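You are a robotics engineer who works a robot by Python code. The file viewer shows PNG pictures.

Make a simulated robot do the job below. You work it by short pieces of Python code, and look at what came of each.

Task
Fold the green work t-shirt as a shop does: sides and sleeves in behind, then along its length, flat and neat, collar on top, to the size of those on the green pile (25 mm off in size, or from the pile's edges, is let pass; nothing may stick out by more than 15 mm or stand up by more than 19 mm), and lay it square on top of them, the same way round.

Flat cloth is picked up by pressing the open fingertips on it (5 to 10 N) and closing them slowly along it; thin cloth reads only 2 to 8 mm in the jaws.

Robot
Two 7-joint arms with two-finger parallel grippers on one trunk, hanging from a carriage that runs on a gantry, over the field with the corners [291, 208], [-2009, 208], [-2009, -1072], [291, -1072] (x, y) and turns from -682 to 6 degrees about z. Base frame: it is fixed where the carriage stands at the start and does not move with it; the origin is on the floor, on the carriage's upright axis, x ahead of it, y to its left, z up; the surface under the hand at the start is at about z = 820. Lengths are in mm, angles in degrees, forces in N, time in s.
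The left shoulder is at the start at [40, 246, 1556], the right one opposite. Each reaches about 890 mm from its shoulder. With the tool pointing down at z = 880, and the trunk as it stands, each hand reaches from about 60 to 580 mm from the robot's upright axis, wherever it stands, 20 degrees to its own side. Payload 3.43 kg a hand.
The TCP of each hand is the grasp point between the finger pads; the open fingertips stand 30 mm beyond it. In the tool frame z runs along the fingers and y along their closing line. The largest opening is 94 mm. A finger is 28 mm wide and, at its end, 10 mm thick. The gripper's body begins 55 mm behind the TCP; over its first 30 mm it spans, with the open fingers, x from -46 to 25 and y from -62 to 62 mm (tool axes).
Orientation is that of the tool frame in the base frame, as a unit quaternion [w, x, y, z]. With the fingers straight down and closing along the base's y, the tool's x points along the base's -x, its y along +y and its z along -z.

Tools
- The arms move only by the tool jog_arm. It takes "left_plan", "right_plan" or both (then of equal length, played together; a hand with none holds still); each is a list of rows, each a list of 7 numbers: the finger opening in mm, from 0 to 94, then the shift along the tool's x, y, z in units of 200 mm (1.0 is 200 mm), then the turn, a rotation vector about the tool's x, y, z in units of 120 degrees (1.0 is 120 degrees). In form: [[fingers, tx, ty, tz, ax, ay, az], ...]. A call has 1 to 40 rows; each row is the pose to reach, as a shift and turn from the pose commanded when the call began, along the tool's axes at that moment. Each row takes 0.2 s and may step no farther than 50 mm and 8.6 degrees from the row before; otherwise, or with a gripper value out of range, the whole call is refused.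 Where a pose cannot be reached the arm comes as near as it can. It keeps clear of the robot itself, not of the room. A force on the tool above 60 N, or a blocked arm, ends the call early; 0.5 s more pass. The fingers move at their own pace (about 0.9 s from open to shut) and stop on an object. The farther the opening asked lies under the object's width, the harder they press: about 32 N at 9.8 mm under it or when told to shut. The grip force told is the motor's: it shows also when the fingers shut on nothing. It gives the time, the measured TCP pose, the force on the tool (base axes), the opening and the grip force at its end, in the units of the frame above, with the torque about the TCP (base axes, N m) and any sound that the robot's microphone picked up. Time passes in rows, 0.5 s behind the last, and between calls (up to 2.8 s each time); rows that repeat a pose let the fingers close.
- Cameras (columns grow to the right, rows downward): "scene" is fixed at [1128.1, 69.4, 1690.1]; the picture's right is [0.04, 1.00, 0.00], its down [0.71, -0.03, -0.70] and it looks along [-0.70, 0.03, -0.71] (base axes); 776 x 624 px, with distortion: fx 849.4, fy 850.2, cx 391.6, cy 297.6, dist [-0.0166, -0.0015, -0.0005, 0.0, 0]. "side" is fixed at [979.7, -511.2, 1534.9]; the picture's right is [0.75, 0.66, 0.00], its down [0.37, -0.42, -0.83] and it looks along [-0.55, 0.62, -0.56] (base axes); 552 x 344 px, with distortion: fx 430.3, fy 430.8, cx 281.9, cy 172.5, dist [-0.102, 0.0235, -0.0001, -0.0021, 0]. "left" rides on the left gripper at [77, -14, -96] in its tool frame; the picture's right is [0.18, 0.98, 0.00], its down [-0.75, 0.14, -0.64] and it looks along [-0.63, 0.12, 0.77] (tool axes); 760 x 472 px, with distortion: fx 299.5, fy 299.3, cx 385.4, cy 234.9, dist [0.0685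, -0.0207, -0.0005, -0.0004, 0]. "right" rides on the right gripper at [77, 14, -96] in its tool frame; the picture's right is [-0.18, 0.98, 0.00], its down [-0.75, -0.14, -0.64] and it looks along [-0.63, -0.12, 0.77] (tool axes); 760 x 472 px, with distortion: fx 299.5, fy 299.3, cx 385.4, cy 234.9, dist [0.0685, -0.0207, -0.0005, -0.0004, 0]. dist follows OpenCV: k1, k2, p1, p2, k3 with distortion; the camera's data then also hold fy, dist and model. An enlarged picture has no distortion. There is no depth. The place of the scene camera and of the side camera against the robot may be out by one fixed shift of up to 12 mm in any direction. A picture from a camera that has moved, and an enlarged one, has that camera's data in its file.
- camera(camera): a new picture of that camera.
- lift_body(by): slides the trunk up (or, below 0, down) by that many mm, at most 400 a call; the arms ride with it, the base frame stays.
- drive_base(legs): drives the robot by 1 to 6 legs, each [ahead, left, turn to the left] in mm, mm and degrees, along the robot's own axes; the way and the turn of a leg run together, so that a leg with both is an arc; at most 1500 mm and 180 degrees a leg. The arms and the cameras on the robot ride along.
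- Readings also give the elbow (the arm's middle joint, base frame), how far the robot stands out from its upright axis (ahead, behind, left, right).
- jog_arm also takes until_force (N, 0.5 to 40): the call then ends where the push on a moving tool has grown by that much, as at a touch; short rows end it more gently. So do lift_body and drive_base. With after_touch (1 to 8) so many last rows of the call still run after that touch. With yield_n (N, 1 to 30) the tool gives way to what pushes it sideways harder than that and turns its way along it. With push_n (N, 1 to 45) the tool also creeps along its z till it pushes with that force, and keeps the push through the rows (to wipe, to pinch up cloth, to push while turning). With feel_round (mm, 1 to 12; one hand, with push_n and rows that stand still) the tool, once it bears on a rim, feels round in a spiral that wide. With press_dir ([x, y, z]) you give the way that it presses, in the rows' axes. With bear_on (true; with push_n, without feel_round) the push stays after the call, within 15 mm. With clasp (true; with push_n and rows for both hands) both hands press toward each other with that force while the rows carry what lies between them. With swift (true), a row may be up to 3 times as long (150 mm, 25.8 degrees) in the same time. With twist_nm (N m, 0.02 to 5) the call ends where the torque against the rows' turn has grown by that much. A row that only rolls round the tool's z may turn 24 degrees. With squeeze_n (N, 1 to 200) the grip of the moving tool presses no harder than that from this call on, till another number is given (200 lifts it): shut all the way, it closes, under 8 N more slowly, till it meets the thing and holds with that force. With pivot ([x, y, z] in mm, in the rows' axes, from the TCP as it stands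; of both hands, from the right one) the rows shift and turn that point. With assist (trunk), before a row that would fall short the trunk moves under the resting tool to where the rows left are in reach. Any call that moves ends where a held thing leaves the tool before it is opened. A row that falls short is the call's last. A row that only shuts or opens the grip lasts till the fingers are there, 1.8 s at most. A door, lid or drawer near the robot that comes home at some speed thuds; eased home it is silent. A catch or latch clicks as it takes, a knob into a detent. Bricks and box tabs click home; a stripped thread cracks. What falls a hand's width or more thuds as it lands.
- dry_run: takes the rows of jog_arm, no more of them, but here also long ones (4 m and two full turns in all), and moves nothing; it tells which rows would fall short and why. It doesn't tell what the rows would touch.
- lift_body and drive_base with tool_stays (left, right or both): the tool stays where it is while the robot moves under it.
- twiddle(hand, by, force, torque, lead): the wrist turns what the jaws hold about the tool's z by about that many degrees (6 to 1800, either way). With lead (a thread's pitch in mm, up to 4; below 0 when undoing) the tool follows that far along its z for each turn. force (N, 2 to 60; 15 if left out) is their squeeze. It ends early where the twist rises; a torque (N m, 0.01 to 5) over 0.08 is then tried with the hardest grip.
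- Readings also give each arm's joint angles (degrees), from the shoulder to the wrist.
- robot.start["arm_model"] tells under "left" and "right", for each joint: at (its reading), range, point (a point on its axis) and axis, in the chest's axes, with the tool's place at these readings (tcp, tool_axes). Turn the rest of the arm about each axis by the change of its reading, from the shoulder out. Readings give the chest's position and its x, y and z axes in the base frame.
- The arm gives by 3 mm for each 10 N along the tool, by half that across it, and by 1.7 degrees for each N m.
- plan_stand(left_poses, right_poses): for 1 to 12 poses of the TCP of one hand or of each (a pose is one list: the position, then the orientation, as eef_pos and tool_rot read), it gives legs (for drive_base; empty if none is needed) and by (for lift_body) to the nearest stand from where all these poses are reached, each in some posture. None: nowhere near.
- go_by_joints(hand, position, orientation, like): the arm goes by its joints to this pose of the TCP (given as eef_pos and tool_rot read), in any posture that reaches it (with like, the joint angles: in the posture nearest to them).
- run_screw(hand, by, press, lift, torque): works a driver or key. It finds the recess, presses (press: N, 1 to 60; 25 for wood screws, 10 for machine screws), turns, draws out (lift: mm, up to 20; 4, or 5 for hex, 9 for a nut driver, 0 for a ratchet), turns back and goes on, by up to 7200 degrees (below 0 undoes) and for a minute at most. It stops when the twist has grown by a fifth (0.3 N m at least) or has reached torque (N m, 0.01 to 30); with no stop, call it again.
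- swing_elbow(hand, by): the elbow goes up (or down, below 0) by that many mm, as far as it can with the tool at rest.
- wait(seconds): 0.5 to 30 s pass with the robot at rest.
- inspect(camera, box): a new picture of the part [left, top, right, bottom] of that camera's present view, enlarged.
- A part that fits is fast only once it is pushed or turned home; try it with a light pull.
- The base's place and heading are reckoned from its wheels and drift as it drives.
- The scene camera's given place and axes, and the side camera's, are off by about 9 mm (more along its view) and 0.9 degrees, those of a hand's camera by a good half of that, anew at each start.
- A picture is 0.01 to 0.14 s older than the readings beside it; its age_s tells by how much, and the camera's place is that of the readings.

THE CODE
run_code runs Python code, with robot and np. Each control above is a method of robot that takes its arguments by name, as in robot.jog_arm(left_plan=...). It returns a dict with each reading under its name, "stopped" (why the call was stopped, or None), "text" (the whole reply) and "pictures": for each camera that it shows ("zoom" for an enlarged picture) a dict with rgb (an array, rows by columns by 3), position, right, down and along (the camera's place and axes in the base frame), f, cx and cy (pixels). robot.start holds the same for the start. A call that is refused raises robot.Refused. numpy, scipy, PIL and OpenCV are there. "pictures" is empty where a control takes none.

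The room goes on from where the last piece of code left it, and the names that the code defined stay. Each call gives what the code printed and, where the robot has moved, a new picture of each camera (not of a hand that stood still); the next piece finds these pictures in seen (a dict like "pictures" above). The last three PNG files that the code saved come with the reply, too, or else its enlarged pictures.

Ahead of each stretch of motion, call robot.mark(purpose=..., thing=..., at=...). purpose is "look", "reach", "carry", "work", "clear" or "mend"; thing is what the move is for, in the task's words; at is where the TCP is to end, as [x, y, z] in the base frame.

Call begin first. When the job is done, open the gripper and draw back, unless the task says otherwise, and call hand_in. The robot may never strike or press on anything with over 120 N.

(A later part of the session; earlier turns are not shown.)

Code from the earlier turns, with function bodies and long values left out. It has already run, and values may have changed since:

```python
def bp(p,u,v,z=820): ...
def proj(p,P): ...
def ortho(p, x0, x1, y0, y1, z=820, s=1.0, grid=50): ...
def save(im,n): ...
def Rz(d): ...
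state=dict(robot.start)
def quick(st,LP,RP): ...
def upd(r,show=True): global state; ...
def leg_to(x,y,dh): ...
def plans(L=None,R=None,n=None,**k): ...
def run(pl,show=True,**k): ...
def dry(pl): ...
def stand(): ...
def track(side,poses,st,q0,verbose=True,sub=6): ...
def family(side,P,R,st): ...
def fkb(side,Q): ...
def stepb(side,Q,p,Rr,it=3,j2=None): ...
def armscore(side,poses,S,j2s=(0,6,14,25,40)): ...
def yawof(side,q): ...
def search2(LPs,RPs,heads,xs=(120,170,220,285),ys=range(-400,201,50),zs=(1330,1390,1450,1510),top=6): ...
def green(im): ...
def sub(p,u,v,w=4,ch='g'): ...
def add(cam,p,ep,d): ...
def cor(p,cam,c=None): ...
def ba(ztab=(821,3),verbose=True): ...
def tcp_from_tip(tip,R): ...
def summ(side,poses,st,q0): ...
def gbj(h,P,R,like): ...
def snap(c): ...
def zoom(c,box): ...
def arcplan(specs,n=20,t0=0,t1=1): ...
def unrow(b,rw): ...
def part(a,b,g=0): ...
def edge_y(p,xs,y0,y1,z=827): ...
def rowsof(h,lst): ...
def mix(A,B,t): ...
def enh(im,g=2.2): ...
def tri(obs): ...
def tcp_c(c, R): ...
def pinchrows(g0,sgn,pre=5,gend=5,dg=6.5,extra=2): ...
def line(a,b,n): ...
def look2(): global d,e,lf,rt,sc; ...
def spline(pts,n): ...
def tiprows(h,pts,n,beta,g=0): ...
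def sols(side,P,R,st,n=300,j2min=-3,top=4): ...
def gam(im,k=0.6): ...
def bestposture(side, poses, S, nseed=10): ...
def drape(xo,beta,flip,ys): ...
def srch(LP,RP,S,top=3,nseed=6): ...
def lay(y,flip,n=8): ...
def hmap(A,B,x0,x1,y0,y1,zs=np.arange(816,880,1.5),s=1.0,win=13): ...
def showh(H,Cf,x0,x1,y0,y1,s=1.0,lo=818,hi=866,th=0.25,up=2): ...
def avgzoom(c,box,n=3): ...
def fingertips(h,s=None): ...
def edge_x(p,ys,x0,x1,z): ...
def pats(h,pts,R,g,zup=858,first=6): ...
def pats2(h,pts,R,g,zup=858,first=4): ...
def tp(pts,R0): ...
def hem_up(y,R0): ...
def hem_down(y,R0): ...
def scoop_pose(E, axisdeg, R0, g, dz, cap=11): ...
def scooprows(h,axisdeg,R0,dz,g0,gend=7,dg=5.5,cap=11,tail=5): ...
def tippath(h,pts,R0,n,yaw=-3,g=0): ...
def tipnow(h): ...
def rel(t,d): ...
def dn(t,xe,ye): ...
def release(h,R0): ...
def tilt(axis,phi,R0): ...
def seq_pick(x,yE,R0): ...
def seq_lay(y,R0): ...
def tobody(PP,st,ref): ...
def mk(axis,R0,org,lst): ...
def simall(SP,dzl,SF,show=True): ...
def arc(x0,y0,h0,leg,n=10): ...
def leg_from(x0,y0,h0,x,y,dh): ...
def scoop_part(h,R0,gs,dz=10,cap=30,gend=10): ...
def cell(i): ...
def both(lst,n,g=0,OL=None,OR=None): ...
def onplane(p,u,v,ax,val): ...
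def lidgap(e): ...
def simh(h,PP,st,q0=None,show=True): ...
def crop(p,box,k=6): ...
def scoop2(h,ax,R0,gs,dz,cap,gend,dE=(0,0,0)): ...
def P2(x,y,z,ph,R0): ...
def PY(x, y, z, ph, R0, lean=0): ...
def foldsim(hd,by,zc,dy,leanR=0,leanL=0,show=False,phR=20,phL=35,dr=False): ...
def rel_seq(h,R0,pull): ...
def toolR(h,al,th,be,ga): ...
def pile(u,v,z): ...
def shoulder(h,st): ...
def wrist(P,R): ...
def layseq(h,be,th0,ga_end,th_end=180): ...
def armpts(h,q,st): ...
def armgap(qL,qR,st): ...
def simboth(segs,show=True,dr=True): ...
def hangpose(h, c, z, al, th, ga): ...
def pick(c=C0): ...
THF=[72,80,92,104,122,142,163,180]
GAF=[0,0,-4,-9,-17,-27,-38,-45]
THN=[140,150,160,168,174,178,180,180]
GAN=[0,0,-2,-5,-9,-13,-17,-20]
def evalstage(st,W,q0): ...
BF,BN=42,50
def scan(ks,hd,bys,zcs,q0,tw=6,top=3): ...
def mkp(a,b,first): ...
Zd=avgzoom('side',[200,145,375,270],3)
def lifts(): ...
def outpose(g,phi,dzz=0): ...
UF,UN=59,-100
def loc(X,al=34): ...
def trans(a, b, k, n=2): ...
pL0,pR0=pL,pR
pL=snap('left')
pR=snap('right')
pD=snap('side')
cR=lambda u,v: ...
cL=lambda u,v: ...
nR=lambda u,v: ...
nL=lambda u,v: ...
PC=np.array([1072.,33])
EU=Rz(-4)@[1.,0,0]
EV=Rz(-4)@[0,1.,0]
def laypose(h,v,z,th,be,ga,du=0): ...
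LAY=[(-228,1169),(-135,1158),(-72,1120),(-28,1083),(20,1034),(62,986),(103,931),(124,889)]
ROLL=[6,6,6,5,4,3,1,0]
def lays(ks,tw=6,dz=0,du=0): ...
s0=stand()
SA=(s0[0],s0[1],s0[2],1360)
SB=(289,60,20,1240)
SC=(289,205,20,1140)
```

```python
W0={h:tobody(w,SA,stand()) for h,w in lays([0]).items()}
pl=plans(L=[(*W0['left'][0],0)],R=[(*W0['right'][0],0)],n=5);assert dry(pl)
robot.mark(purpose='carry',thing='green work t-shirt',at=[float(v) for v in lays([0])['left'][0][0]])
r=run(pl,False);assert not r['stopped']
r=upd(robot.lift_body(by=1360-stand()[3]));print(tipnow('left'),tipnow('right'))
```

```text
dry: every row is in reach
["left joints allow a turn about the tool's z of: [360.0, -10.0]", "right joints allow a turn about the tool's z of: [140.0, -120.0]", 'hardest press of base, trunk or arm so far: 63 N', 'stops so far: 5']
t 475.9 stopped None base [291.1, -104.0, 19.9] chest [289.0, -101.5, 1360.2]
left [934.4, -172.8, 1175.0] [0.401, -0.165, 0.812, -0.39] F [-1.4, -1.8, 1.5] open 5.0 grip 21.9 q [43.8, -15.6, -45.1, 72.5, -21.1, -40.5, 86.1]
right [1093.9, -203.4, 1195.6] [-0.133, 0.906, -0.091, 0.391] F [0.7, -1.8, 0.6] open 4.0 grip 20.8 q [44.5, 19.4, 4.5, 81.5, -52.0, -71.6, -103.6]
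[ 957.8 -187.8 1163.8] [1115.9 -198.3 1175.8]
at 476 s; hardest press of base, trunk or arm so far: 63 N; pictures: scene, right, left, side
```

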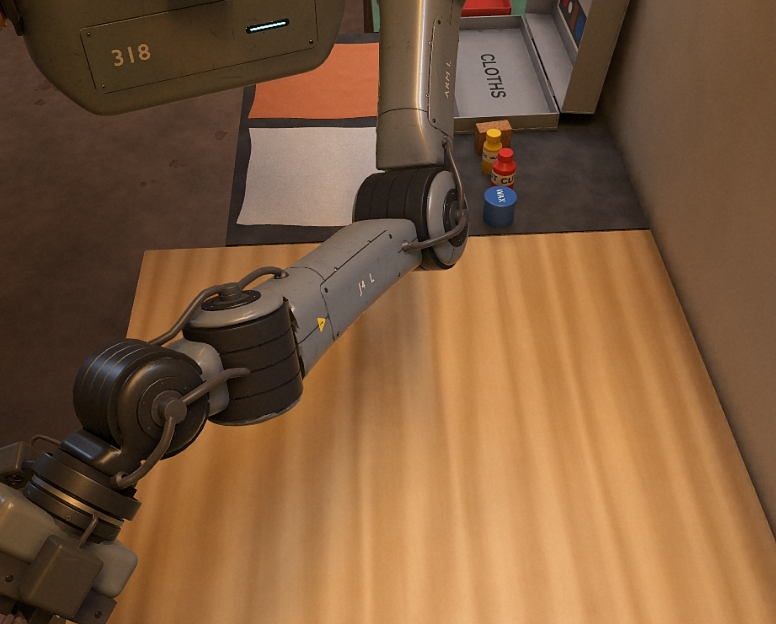

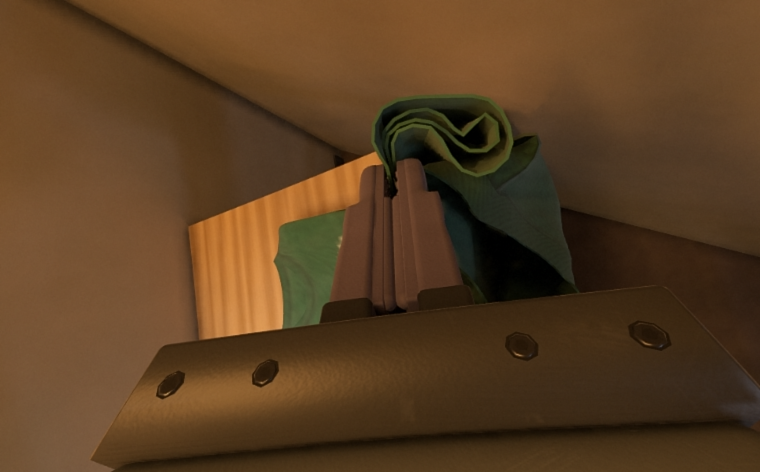

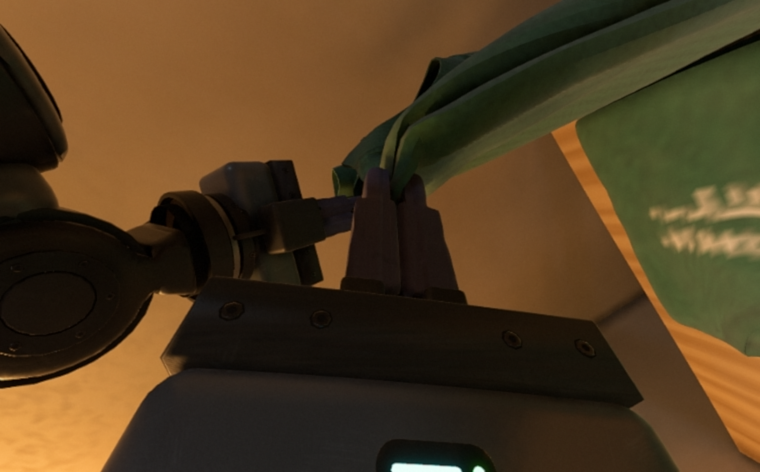

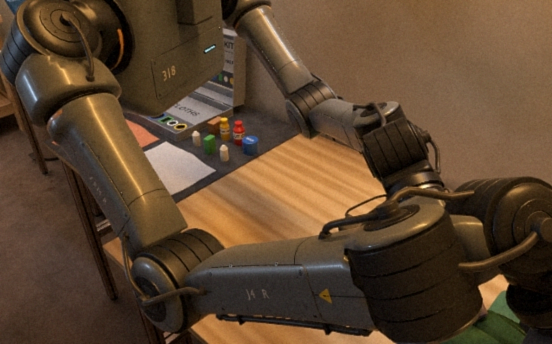

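```python
pLa=snap('left');pRa=snap('right')
o1=ortho(pRa,880,1300,-220,280,z=870,s=1.5);o2=ortho(pLa,880,1300,-220,280,z=870,s=1.5);save(gam(np.hstack([o1,o2])),'a.png')
W=lays([1,2]);pl=plans(L=[(*w,0) for w in W['left']],R=[(*w,0) for w in W['right']],n=12);assert dry(pl)
robot.mark(purpose='carry',thing='green work t-shirt: lay it on the pile',at=[float(v) for v in W['left'][-1][0]])
r=run(pl);print(tipnow('left'),tipnow('right'))
save(gam(zoom('left',[400,0,760,240])['rgb']),'b.png');save(gam(zoom('right',[300,50,700,320])['rgb']),'c.png')
```

```text
dry: every row is in reach
t 479.7 stopped None base [291.1, -104.0, 19.9] chest [288.9, -101.6, 1360.3]
left [944.0, -14.0, 1120.7] [0.349, -0.241, 0.748, -0.51] F [-2.5, -0.2, 0.5] open 5.0 grip 22.6 q [36.3, -4.3, -25.8, 72.2, -38.6, -20.5, 93.9]
right [1104.5, -43.1, 1145.5] [-0.001, 0.913, -0.013, 0.408] F [1.2, -2.5, 1.2] open 4.0 grip 20.3 q [59.9, 16.8, -39.2, 62.4, -27.4, -69.9, -104.3]
["left joints allow a turn about the tool's z of: [360.0, -50.0]", "right joints allow a turn about the tool's z of: [360.0, -160.0]", 'hardest press of base, trunk or arm so far: 63 N', 'stops so far: 5']
[ 967.   -31.9 1113.6] [1126.8  -43.4 1125.5]
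at 481 s; hardest press of base, trunk or arm so far: 63 N; pictures: scene, right, left, side, a.png, b.png, c.png
```

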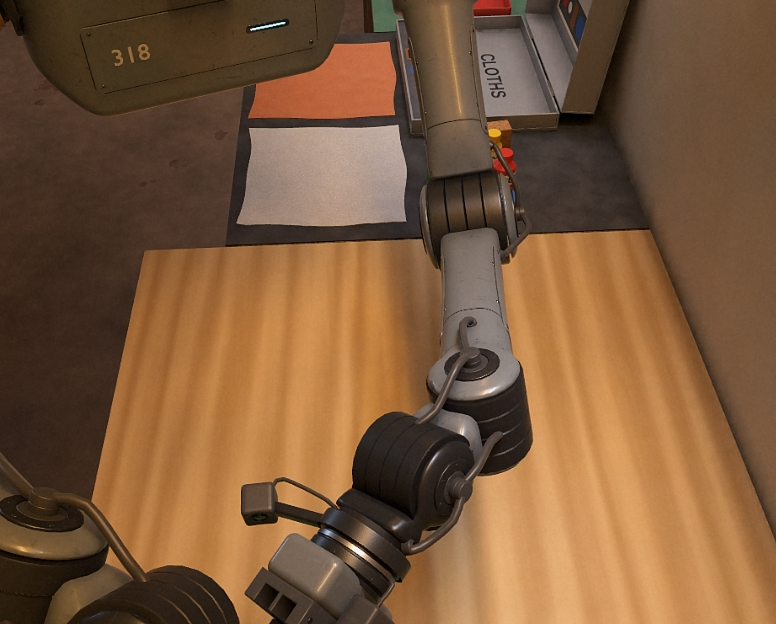

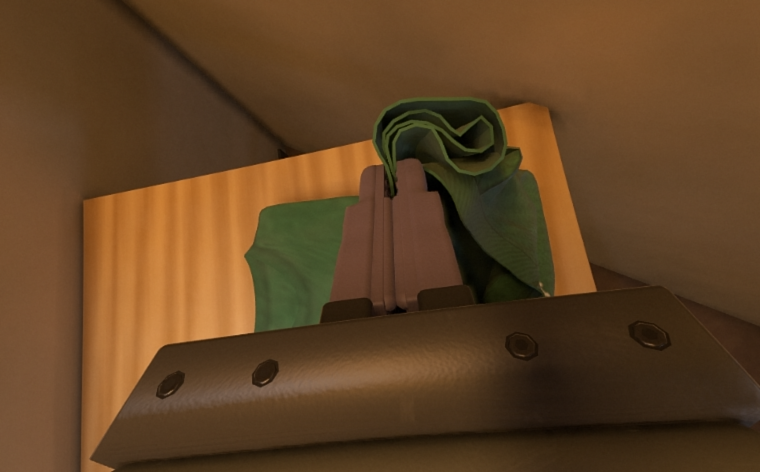

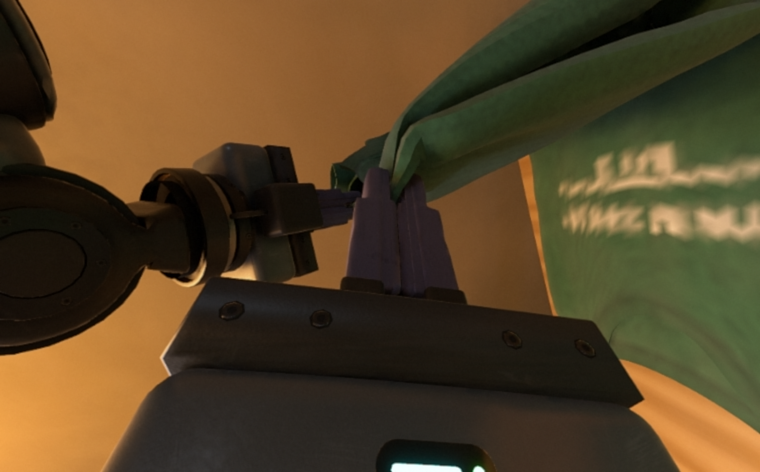

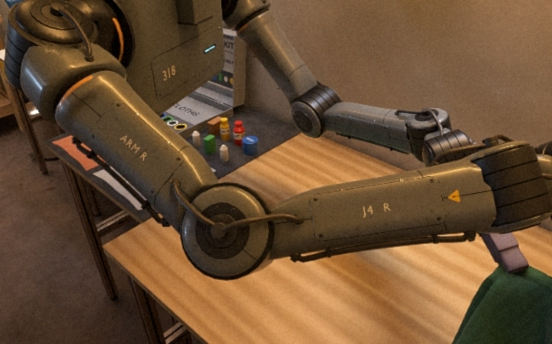

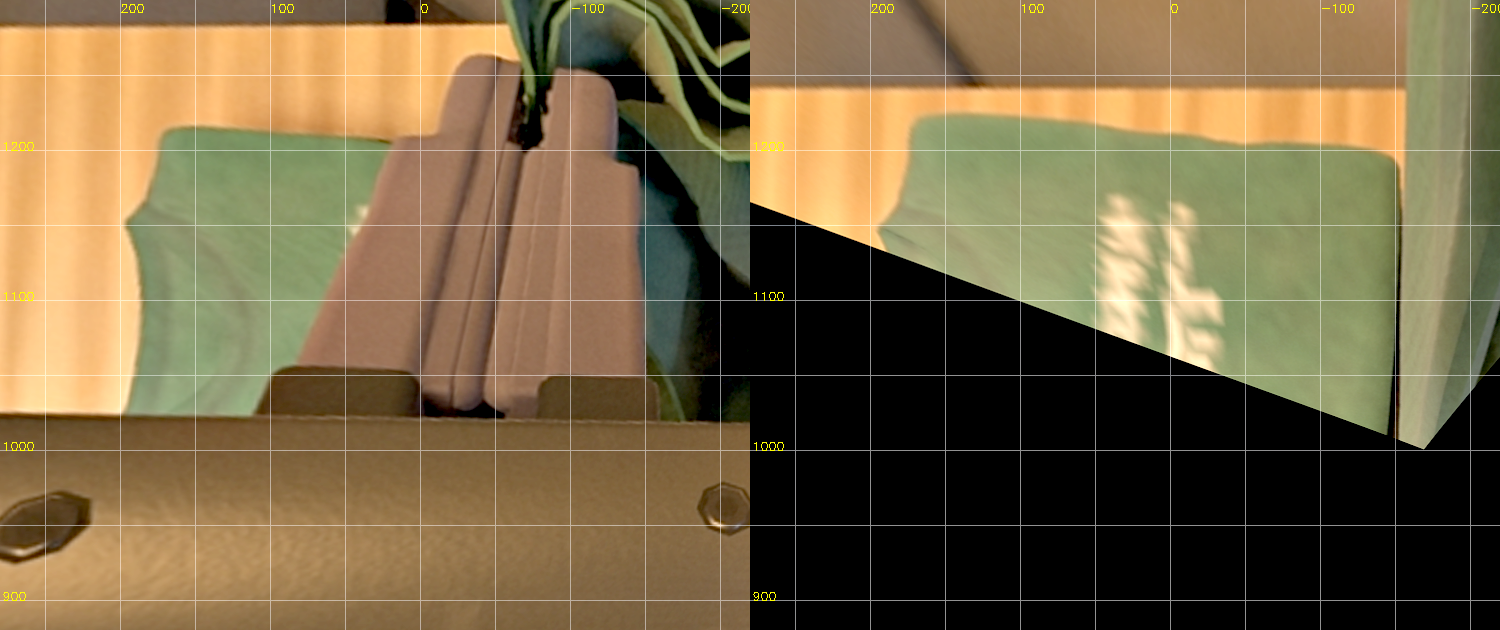

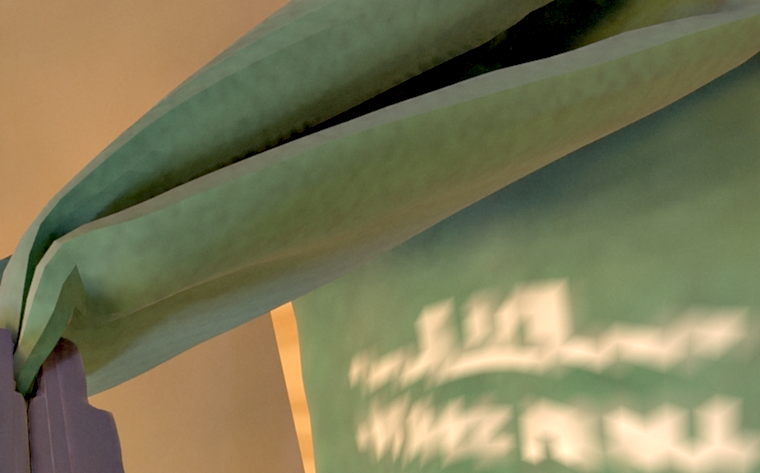

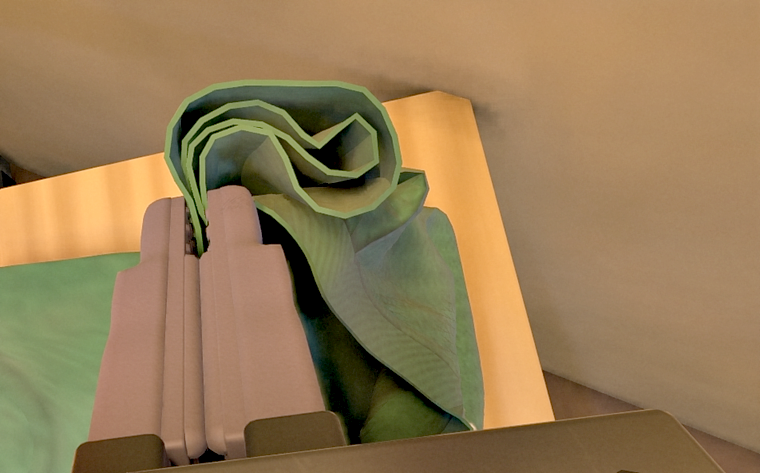

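```python
pRb=snap('right');pLb=snap('left')
def uv(X): d=np.array(X)[:2]-PC;return np.array([d@EU[:2],d@EV[:2],X[2]]).round()
for z in(880,895):print(z,[uv(bp(pRb,u,v,z)) for u,v in((531,171),(543,210),(555,285))])
print('pile far neck',uv(bp(pRb,245,256,862)),'far shoulder',uv(bp(pRb,262,209,868)))
robot.mark(purpose='carry',thing='green work t-shirt: lay it on the pile',at=state['left_eef_pos'])
Q=simboth(trans(stand(),SB,2)+[(SB,lays([2,3,4,5]))],dr=False)
r=upd(robot.drive_base(legs=[leg_to(290,SB[1]-2,20-stand()[2]+1e-3)],tool_stays='both'),False);print(r['stopped'],stand(),tipnow('left'),tipnow('right'))
assert not r['stopped']
r=upd(robot.lift_body(by=SB[3]-stand()[3],tool_stays='both'));print(tipnow('left'),tipnow('right'),state['left_elbow'])
save(gam(zoom('right',[300,50,700,320])['rgb']),'c.png')
```

```text
880 [array([ 134., -215.,  880.]), array([  85., -221.,  880.]), array([  -3., -221.,  880.])]
895 [array([ 130., -210.,  895.]), array([  82., -216.,  895.]), array([  -2., -215.,  895.])]
pile far neck [ 69. 176. 862.] far shoulder [133. 145. 868.]
0 [ 35 -11 -32  70 -29 -23  90] [  53   24  -29   72  -35  -70 -104] err [0 0] gap 43 elL [ 469  220 1107] lid 608 ymax 225 elRz 1192
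1 [ 36 -19 -38  64 -20 -23  86] [  47   31  -20   78  -43  -67 -104] err [0 0] gap 43 elL [ 478  255 1120] lid 606 ymax 305 elRz 1180
2 [ 39 -20 -36  69 -23 -30  90] [  51   27  -12   78  -53  -74 -104] err [0 0] gap 43 elL [ 489  254 1072] lid 617 ymax 305 elRz 1133
3 [ 42 -22 -33  72 -26 -37  93] [  57   21   -4   76  -60  -82 -105] err [0 0] gap 43 elL [ 505  250 1030] lid 633 ymax 305 elRz 1096
4 [ 39 -19 -27  72 -32 -32  96] [  59   23  -19   71  -53  -79 -108] err [0 0] gap 41 elL [ 490  265 1010] lid 615 ymax 305 elRz 1104
5 [ 37 -15 -22  69 -38 -27  98] [  65   20  -36   61  -47  -76 -114] err [0 0] gap 38 elL [481 286 998] lid 601 ymax 305 elRz 1124
6 [ 37 -12 -19  64 -43 -22  99] [  71   12  -48   42  -40  -72 -125] err [0 0] gap 39 elL [480 308 996] lid 595 ymax 308 elRz 1152
None (286.6, 21.1, 20.0, 1359.6) [ 965.8  -29.5 1113.3] [1125.2  -40.6 1125. ]
t 487.1 stopped None base [284.9, 21.1, 20.0] chest [286.6, 21.1, 1239.9]
left [942.3, -11.5, 1121.8] [0.349, -0.241, 0.748, -0.511] F [-0.7, -0.1, 0.8] open 5.0 grip 21.9 q [42.4, -18.4, -29.1, 75.0, -32.5, -37.0, 96.1]
right [1102.7, -40.2, 1145.5] [-0.001, 0.913, -0.012, 0.408] F [0.5, -1.4, -0.3] open 4.0 grip 21.5 q [58.6, 19.6, -9.7, 74.2, -52.0, -82.6, -107.8]
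[ 965.3  -29.4 1114.8] [1125.   -40.4 1125.5] [501.0, 232.0, 1025.0]
at 488 s; hardest press of base, trunk or arm so far: 63 N; pictures: scene, side, c.png
```

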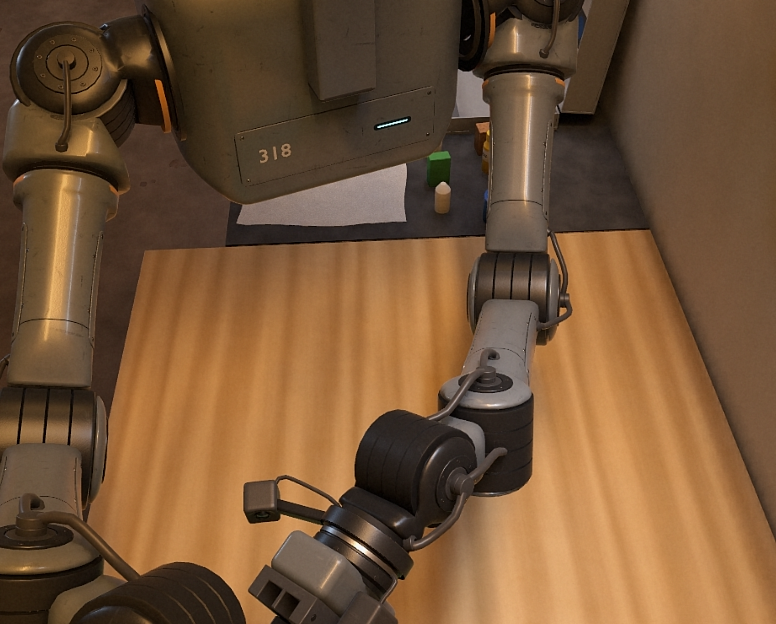

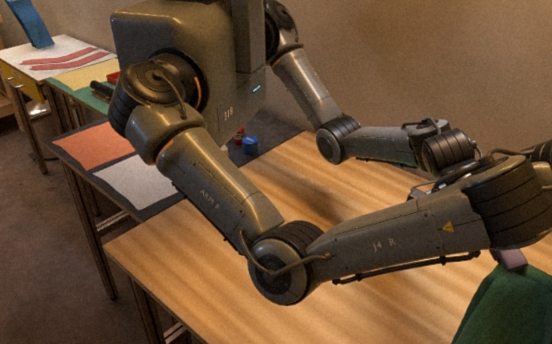

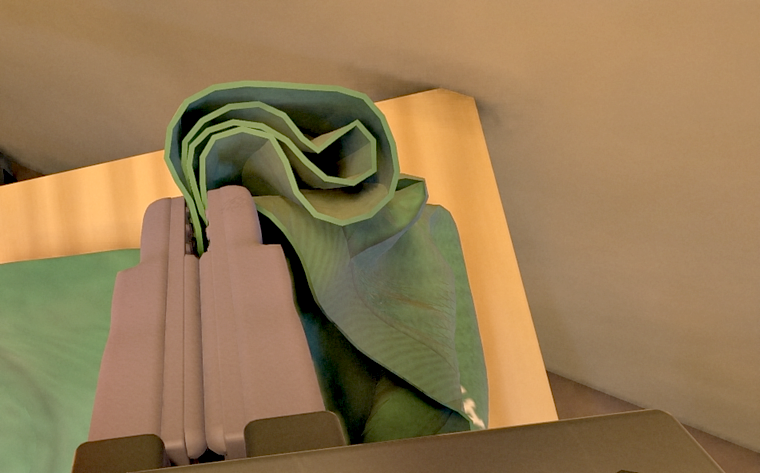

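```python
print(r['text'][-600:])
LAY[2]=(-38,1116);LAY[3]=(0,1080);LAY[4]=(38,1035);LAY[5]=(73,986);LAY[6]=(106,931)
THF[2]=96;GAF[2]=-6
Q=simboth([(stand(),lays([2,3,4,5]))])
W=lays([2,3,4]);pl=plans(L=[(*w,0) for w in W['left']],R=[(*w,0) for w in W['right']],n=11)
if dry(pl):
    robot.mark(purpose='carry',thing='green work t-shirt: lay it on the pile',at=[float(v) for v in W['left'][-1][0]])
    r=run(pl);print(tipnow('left'),tipnow('right'))
    save(gam(zoom('left',[400,0,760,240])['rgb']),'b.png');save(gam(zoom('right',[300,50,700,320])['rgb']),'c.png')
```

```text
[1102.7, -40.2, 1145.5]
right_tool_rot: [-0.001, 0.913, -0.012, 0.408]
right_contact_force: [0.5, -1.4, -0.3]
right_torque: [0.05, -0.1, 0.08]
right_opening: 4.0
right_grasp_force: 21.5
right_joint angles: [58.6, 19.6, -9.7, 74.2, -52.0, -82.6, -107.8]
right_elbow: [719.0, -198.0, 1099.0]
trunk travel left (down, up): [-393.0, 388.0]
robot x, y, heading: [284.9, 21.1, 20.0]
stands out: [780.0, 90.0, 320.0, 420.0]
chest position: [286.6, 21.1, 1239.9]
chest axes: [[0.9388, 0.3445, 0.0], [-0.3445, 0.9388, 0.0], [0.0001, 0.0, 1.0]]
hardest press of base, trunk or arm so far: 63 N
stops so far: 5
0 [ 42 -16 -26  76 -36 -36  97] [  62   18  -16   70  -49  -82 -109] err [0 0] gap 43 elL [ 500  248 1021] lid 629 ymax 266 elRz 1113
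1 [ 40 -14 -21  74 -41 -30  99] [  64   18  -28   64  -43  -78 -110] err [0 0] gap 41 elL [ 488  260 1007] lid 614 ymax 266 elRz 1122
2 [ 39 -11 -17  69 -45 -25 101] [  70   14  -42   52  -39  -75 -117] err [0 0] gap 38 elL [ 481  276 1000] lid 604 ymax 276 elRz 1145
3 [ 39  -8 -15  62 -48 -20 100] [  77    2  -52   26  -30  -68 -132] err [0 0] gap 39 elL [ 480  294 1001] lid 599 ymax 310 elRz 1180
dry: every row is in reach
dry: every row is in reach
t 490.2 stopped None base [284.9, 21.1, 20.0] chest [286.6, 21.0, 1240.1]
left [952.1, 96.4, 1035.9] [0.287, -0.298, 0.721, -0.556] F [-2.9, -1.2, 0.8] open 5.0 grip 22.2 q [40.5, -6.7, -24.4, 69.7, -41.9, -20.8, 106.6]
right [1111.7, 70.7, 1058.6] [0.132, 0.91, 0.14, 0.367] F [0.9, -3.2, 0.2] open 4.0 grip 20.4 q [69.5, 14.1, -41.9, 52.0, -40.2, -74.6, -115.7]
["left joints allow a turn about the tool's z of: [360.0, -50.0]", "right joints allow a turn about the tool's z of: [360.0, -140.0]", 'hardest press of base, trunk or arm so far: 63 N', 'stops so far: 5']
[ 974.5   77.5 1029.4] [1132.9   66.6 1037.7]
at 491 s; hardest press of base, trunk or arm so far: 63 N; pictures: scene, right, left, side, b.png, c.png
```

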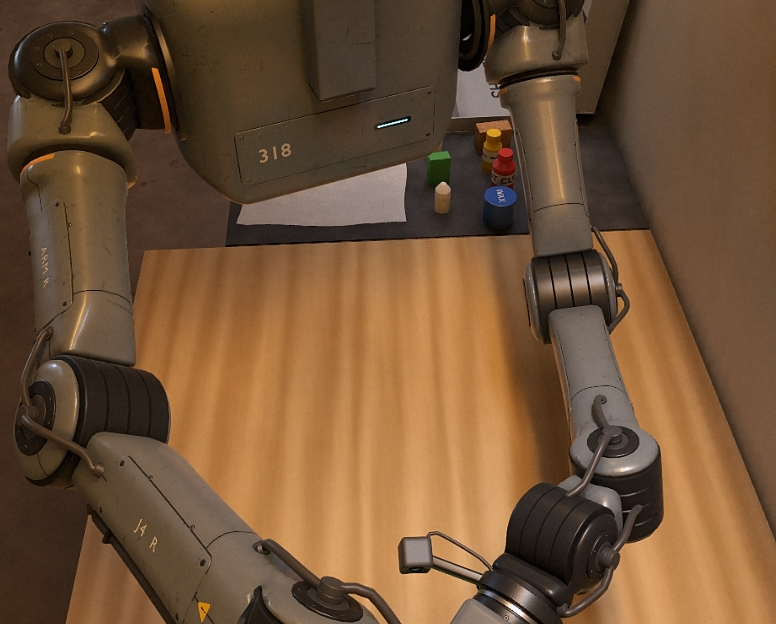

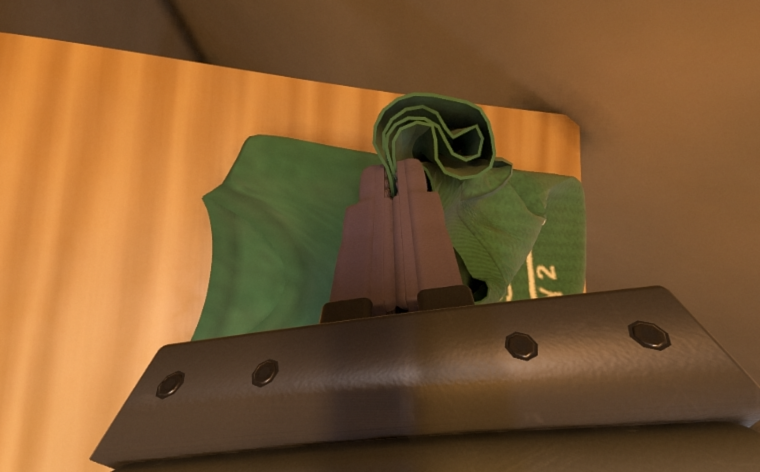

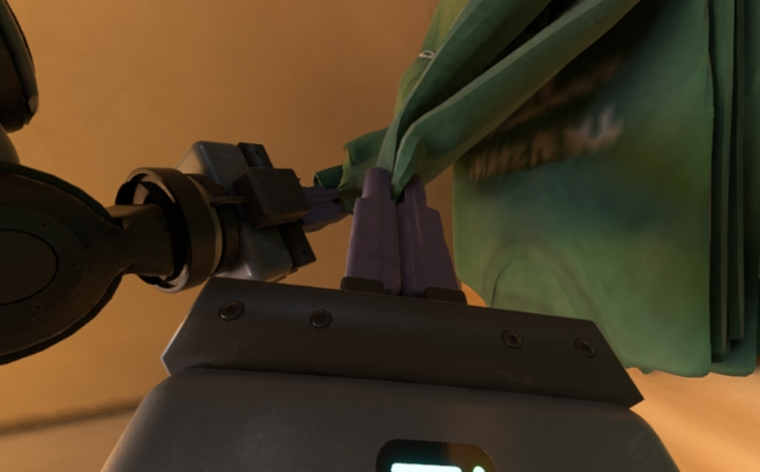

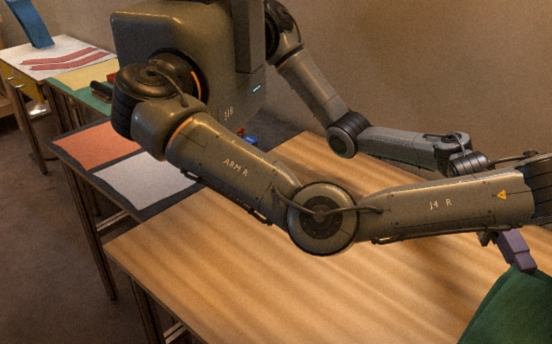

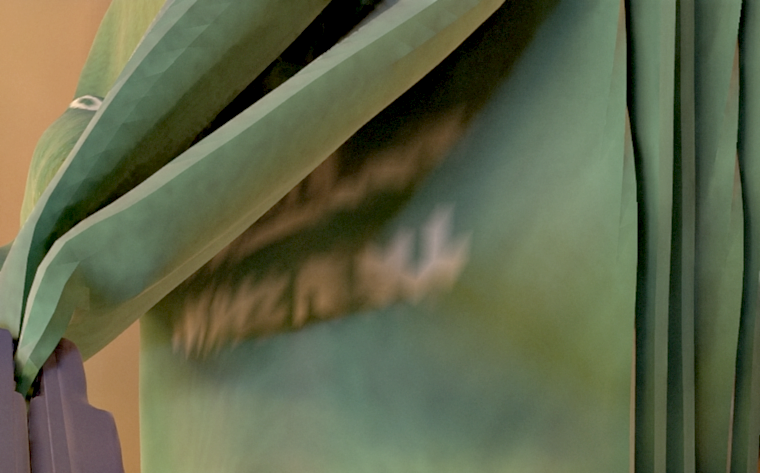

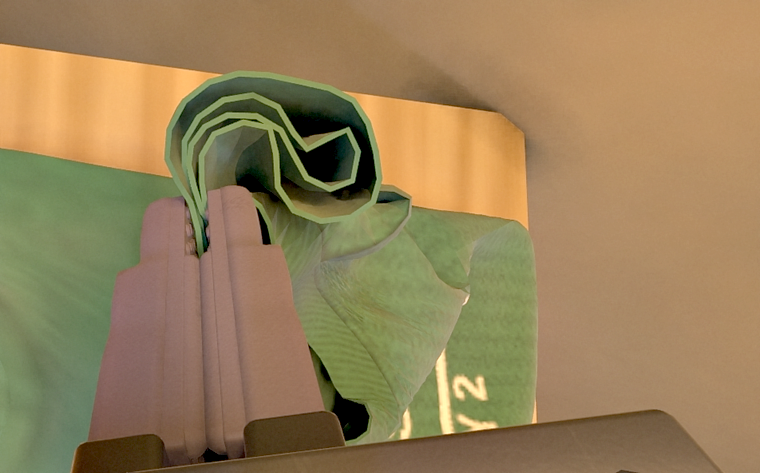

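```python
pRc=snap('right');pLc=snap('left')
for z in(880,895):print(z,[uv(bp(pRc,u,v,z)) for u,v in((540,174),(573,178),(583,195),(586,240),(586,290))])
print('pile far neck',uv(bp(pRc,203,198,862)),'far shoulder',uv(bp(pRc,249,138,868)),'far edge',uv(bp(pRc,350,150,870)))
print('fold corner tri',tri([(pRb,531,171),(pRc,575,178)]))
print('cam',uv(pRc['position']),uv(pLc['position']))
print('pile near edge',[uv(bp(pLc,u,v,868)) for u,v in((708,20),(711,200),(711,365))],'neck',uv(bp(pLc,622,362,864)))
print('shoulder corner',tri([(pRb,521,150),(pRc,512,165)]))
save(gam(ortho(pRc,880,1300,-220,280,z=885,s=2)),'a.png');save(gam(pLc['rgb']),'b.png');save(gam(avgzoom('side',[430,220,552,344])['rgb']),'c.png')
```

```text
880 [array([ 140., -163.,  880.]), array([ 142., -205.,  880.]), array([ 124., -219.,  880.]), array([  72., -225.,  880.]), array([  16., -226.,  880.])]
895 [array([ 134., -151.,  895.]), array([ 136., -191.,  895.]), array([ 118., -204.,  895.]), array([  70., -209.,  895.]), array([  17., -211.,  895.])]
pile far neck [ 70. 178. 862.] far shoulder [132. 145. 868.] far edge [137.  50. 870.]
fold corner tri (array([1198.6, -194.9,  868.3]), [array([-0.8, -3.4]), array([-0.3,  3.8])])
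cam [  24.   69. 1171.] [-252.   48. 1068.]
pile near edge [array([-131.,  -39.,  868.]), array([-135.,   51.,  868.]), array([-137.,  137.,  868.])] neck [-87. 160. 864.]
shoulder corner (array([1294.6, -262.8,  656.1]), [array([0.3, 1.7]), array([ 0.3, -1.7])])
at 491 s; hardest press of base, trunk or arm so far: 63 N; pictures: a.png, b.png, c.png
```

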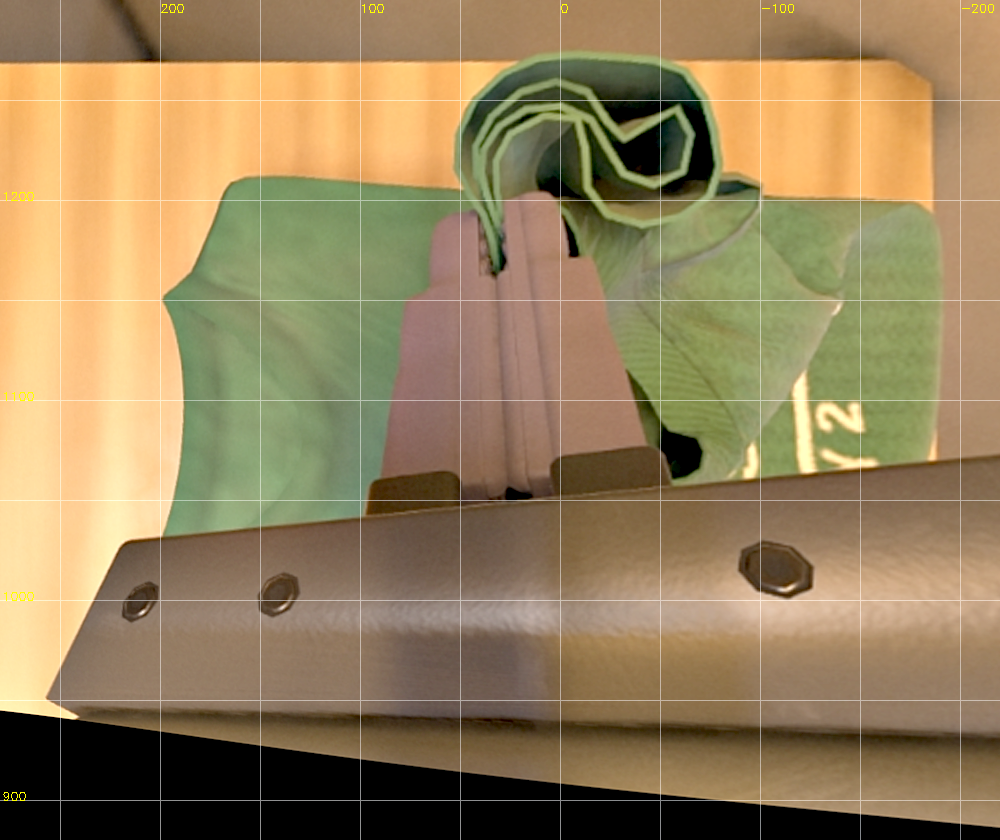

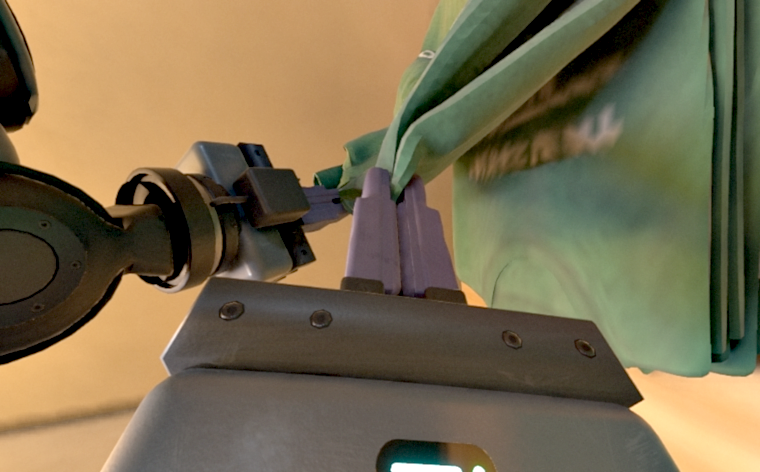

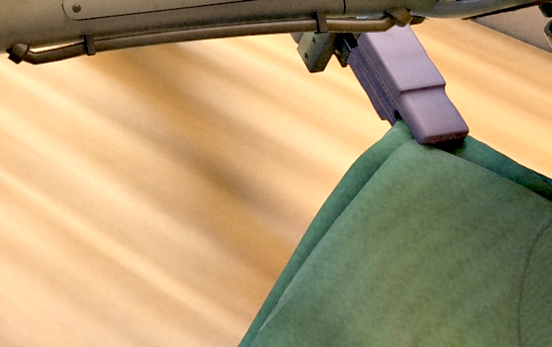

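```python
LAY[4]=(66,1033);THF[4]=132;GAF[4]=-24;LAY[5]=(88,986);LAY[6]=(111,931);THF[5]=146;GAF[5]=-33;GAF[6]=-42
Q=simboth([(stand(),lays([4]))],dr=False)
W=lays([4]);pl=plans(L=[(*w,0) for w in W['left']],R=[(*w,0) for w in W['right']],n=5)
if dry(pl):
    robot.mark(purpose='carry',thing='green work t-shirt: lay it on the pile',at=[float(v) for v in W['left'][-1][0]])
    r=run(pl);print(uv(tipnow('left')),uv(tipnow('right')))
    pRd=snap('right');save(gam(ortho(pRd,880,1300,-220,280,z=885,s=2)),'a.png');save(gam(zoom('right',[300,50,700,320])['rgb']),'c.png');print(uv(pRd['position']))
```

```text
0 [ 41  -4 -22  69 -45 -19 107] [  75    8  -44   39  -39  -72 -123] err [0 0] gap 46 elL [ 483  314 1007] lid 597 ymax 314 elRz 1174
dry: every row is in reach
t 492.5 stopped None base [284.9, 21.1, 20.0] chest [286.5, 20.9, 1240.1]
left [954.6, 124.6, 1035.8] [0.287, -0.298, 0.721, -0.556] F [-3.7, 0.2, 2.0] open 5.0 grip 22.1 q [41.6, -4.7, -22.4, 68.8, -44.6, -19.3, 107.2]
right [1115.6, 98.8, 1059.6] [0.155, 0.908, 0.189, 0.34] F [2.2, -2.1, -1.8] open 4.0 grip 20.5 q [75.0, 8.2, -44.7, 40.0, -39.1, -72.0, -122.1]
["left joints allow a turn about the tool's z of: [360.0, -70.0]", "right joints allow a turn about the tool's z of: [360.0, -90.0]", 'hardest press of base, trunk or arm so far: 63 N', 'stops so far: 5']
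[-100.   66. 1029.] [  59.   66. 1038.]
[  29.  107. 1169.]
at 493 s; hardest press of base, trunk or arm so far: 63 N; pictures: scene, right, left, side, a.png, c.png
```

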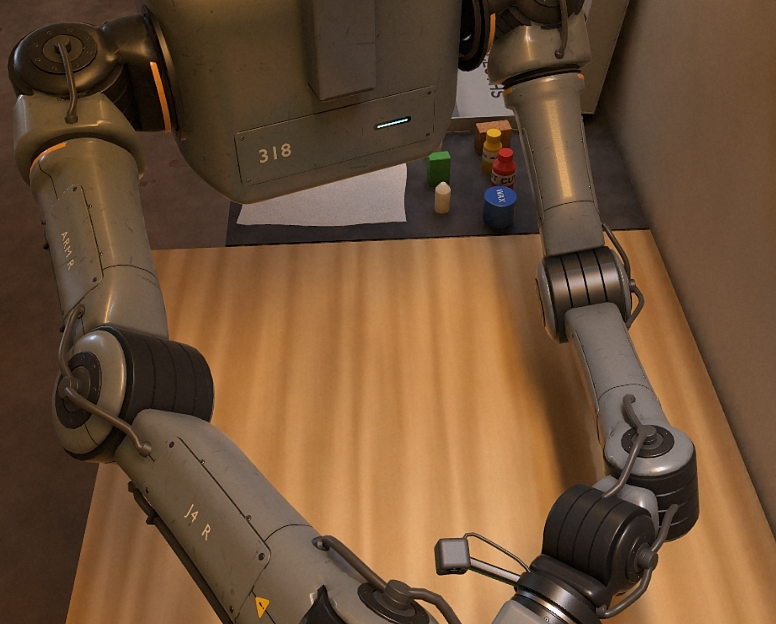

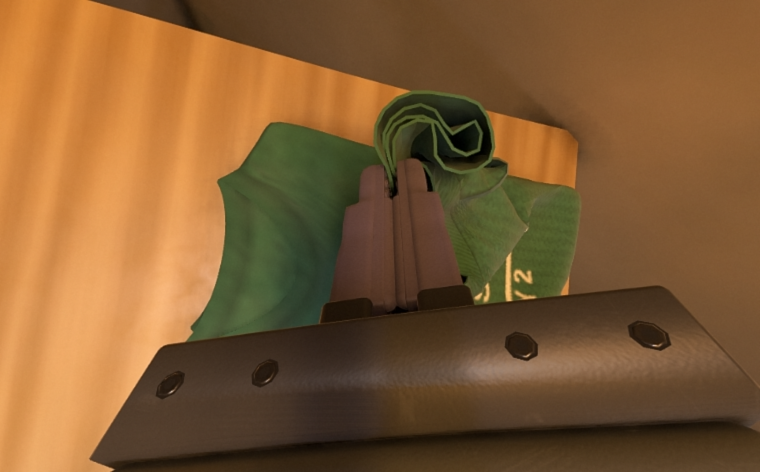

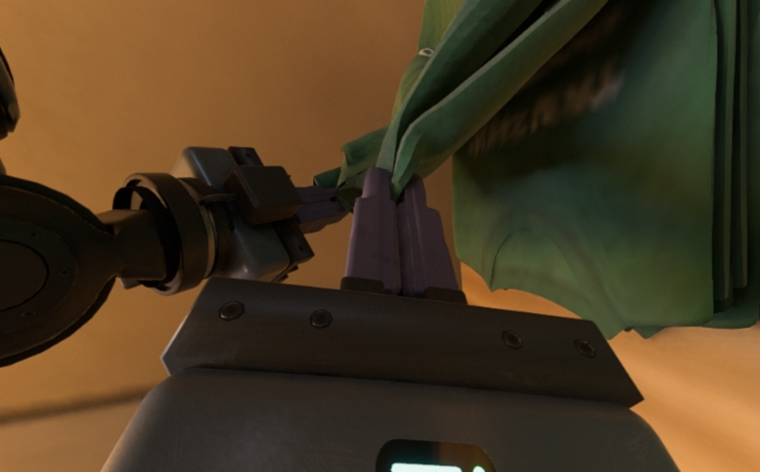

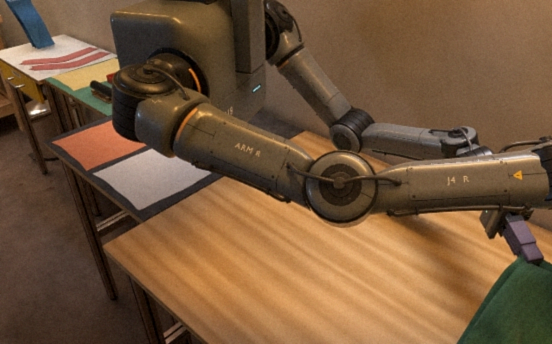

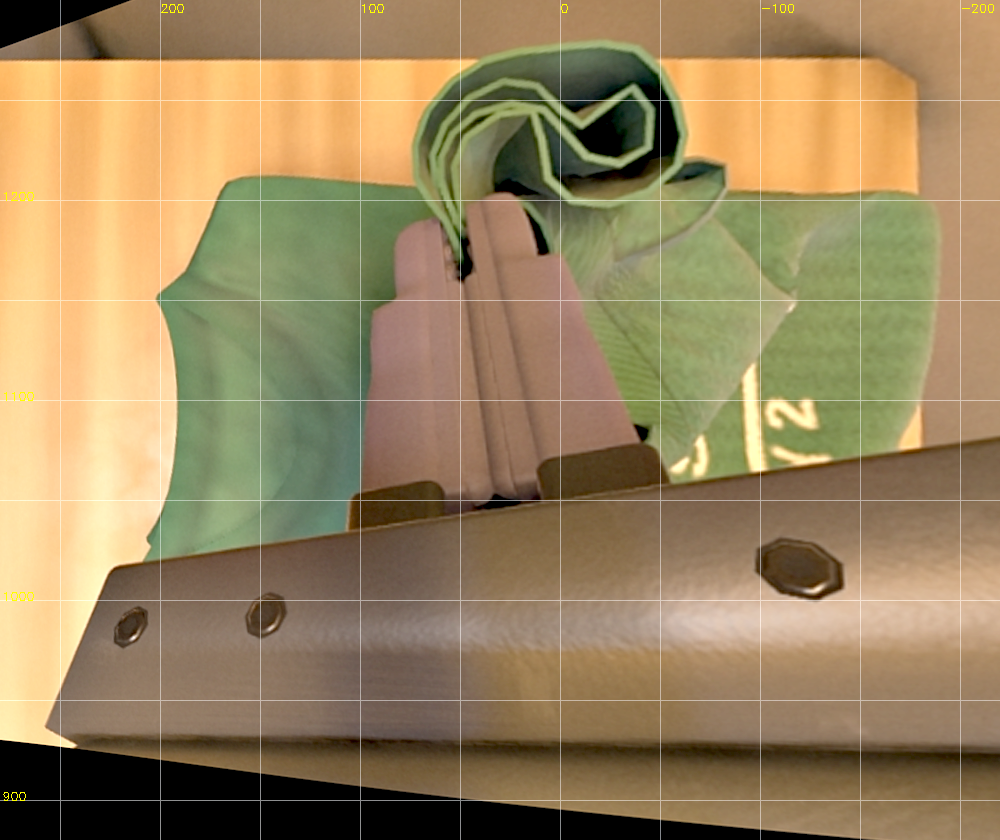

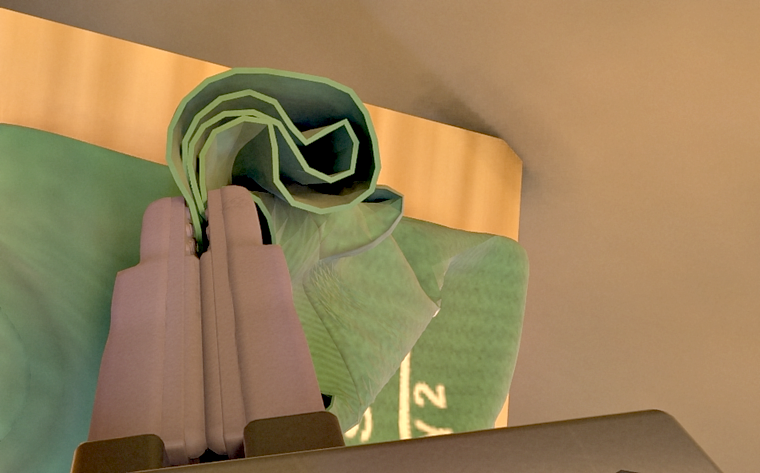

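```python
pLd=snap('left');print('pile near edge',[uv(bp(pLd,u,v,868)) for u,v in((714,20),(716,200),(713,320))],'neck',uv(bp(pLd,612,338,864)))
def trans2(a,b,k):
    m=(a[0],a[1],a[2],b[3]);W=lays([k]);h_=lambda p,q,f:tuple(np.array(p)*(1-f)+np.array(q)*f)
    return [(m,W)]+[(h_(m,b,f),W) for f in(.5,1)]
SC=(289,204,20,1145)
Q=simboth(trans2(stand(),SC,4)+[(SC,lays([5,6,7]))])
```

```text
pile near edge [array([-133.,   -9.,  868.]), array([-137.,   79.,  868.]), array([-137.,  141.,  868.])] neck [-80. 175. 864.]
0 [ 48  -6 -20  74 -51 -27 117] [  83    5  -37   36  -44  -78 -125] err [0 0] gap 46 elL [510 318 944] lid 623 ymax 318 elRz 1129
1 [ 47 -13 -27  73 -41 -31 114] [  75   15  -26   52  -59  -84 -120] err [0 0] gap 46 elL [515 363 943] lid 623 ymax 363 elRz 1086
2 [ 48 -21 -34  67 -29 -32 110] [  69   22  -15   60  -71  -85 -119] err [0 0] gap 46 elL [522 407 956] lid 627 ymax 449 elRz 1062
3 [ 45 -18 -33  66 -32 -29 111] [  71   21  -24   53  -66  -82 -126] err [0 0] gap 52 elL [513 418 941] lid 618 ymax 449 elRz 1066
4 [ 44 -16 -32  61 -36 -25 110] [  75   16  -36   39  -56  -80 -137] err [0 0] gap 58 elL [509 430 934] lid 614 ymax 449 elRz 1083
5 [ 45 -15 -32  57 -37 -23 108] [  78    6  -51   19  -36  -78 -155] err [0 0] gap 40 elL [508 437 933] lid 613 ymax 449 elRz 1096
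dry: every row is in reach
at 493 s; hardest press of base, trunk or arm so far: 63 N; pictures: scene, side
```

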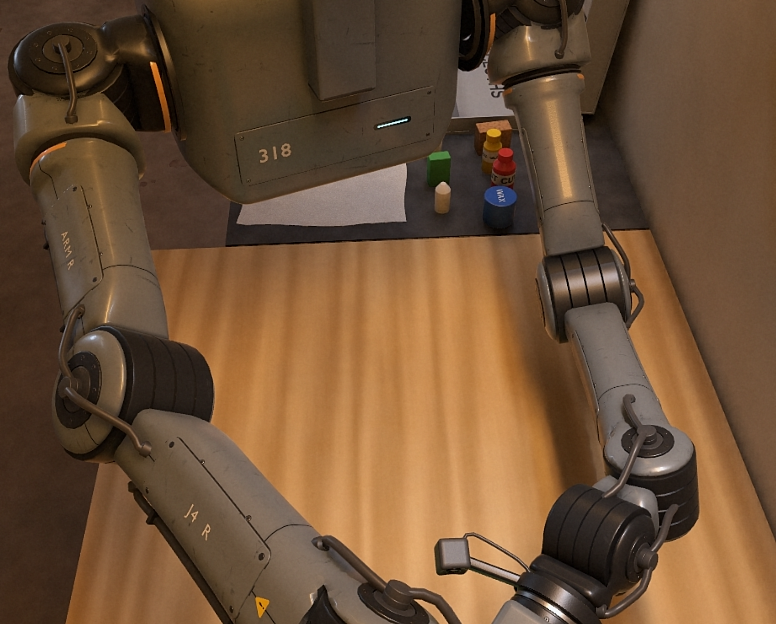

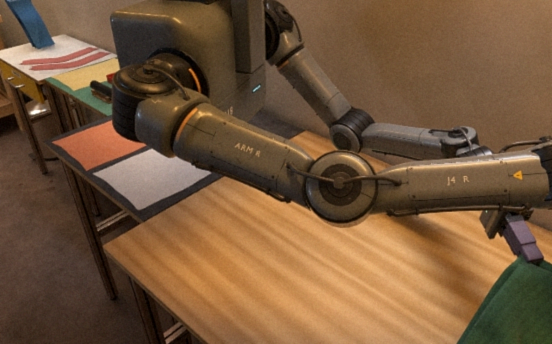

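```python
pS=snap('scene');print('trunk bottom',[onplane(pS,240,203,0,x).round() for x in(390,420)])
zb=onplane(pS,240,203,0,390)[2];assert zb-95>900
robot.mark(purpose='carry',thing='green work t-shirt: lay it on the pile',at=state['left_eef_pos'])
r=upd(robot.lift_body(by=SC[3]-stand()[3],tool_stays='both'),False);print(r['stopped'],stand(),state['left_elbow']);assert not r['stopped']
r=upd(robot.drive_base(legs=[leg_to(290,202,20-stand()[2]+1e-3)],tool_stays='both'));print(uv(tipnow('left')),uv(tipnow('right')),state['left_elbow'],state['stands out'])
print([l for l in r['text'].split('\n') if not l.startswith(('left_','right_'))])
```

```text
trunk bottom [array([ 390.,  -62., 1083.]), array([ 420.,  -56., 1107.])]
None (286.4, 20.9, 20.0, 1147.5) [509.0, 319.0, 947.0]
t 499.6 stopped None base [288.2, 202.8, 20.4] chest [291.0, 199.5, 1145.4]
left [954.8, 123.5, 1036.1] [0.288, -0.298, 0.721, -0.555] F [-1.1, -0.5, 0.1] open 5.0 grip 22.2 q [47.8, -20.1, -34.6, 68.1, -29.6, -31.8, 110.8]
right [1116.0, 98.1, 1059.1] [0.153, 0.91, 0.189, 0.337] F [0.4, -3.2, -0.4] open 4.0 grip 20.3 q [69.2, 21.9, -13.8, 60.5, -71.4, -86.0, -118.4]
[-100.   65. 1030.] [  60.   65. 1037.] [523.0, 405.0, 955.0] [770.0, 90.0, 320.0, 440.0]
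['time: 499.6', 'trunk travel left (down, up): [-298.0, 483.0]', 'robot x, y, heading: [288.2, 202.8, 20.4]', 'stands out: [770.0, 90.0, 320.0, 440.0]', 'chest position: [291.0, 199.5, 1145.4]', 'chest axes: [[0.9383, 0.3458, -0.0002], [-0.3458, 0.9383, -0.0002], [0.0001, 0.0003, 1.0]]', 'hardest press of base, trunk or arm so far: 63 N', 'stops so far: 5']
at 500 s; hardest press of base, trunk or arm so far: 63 N; pictures: scene, side
```

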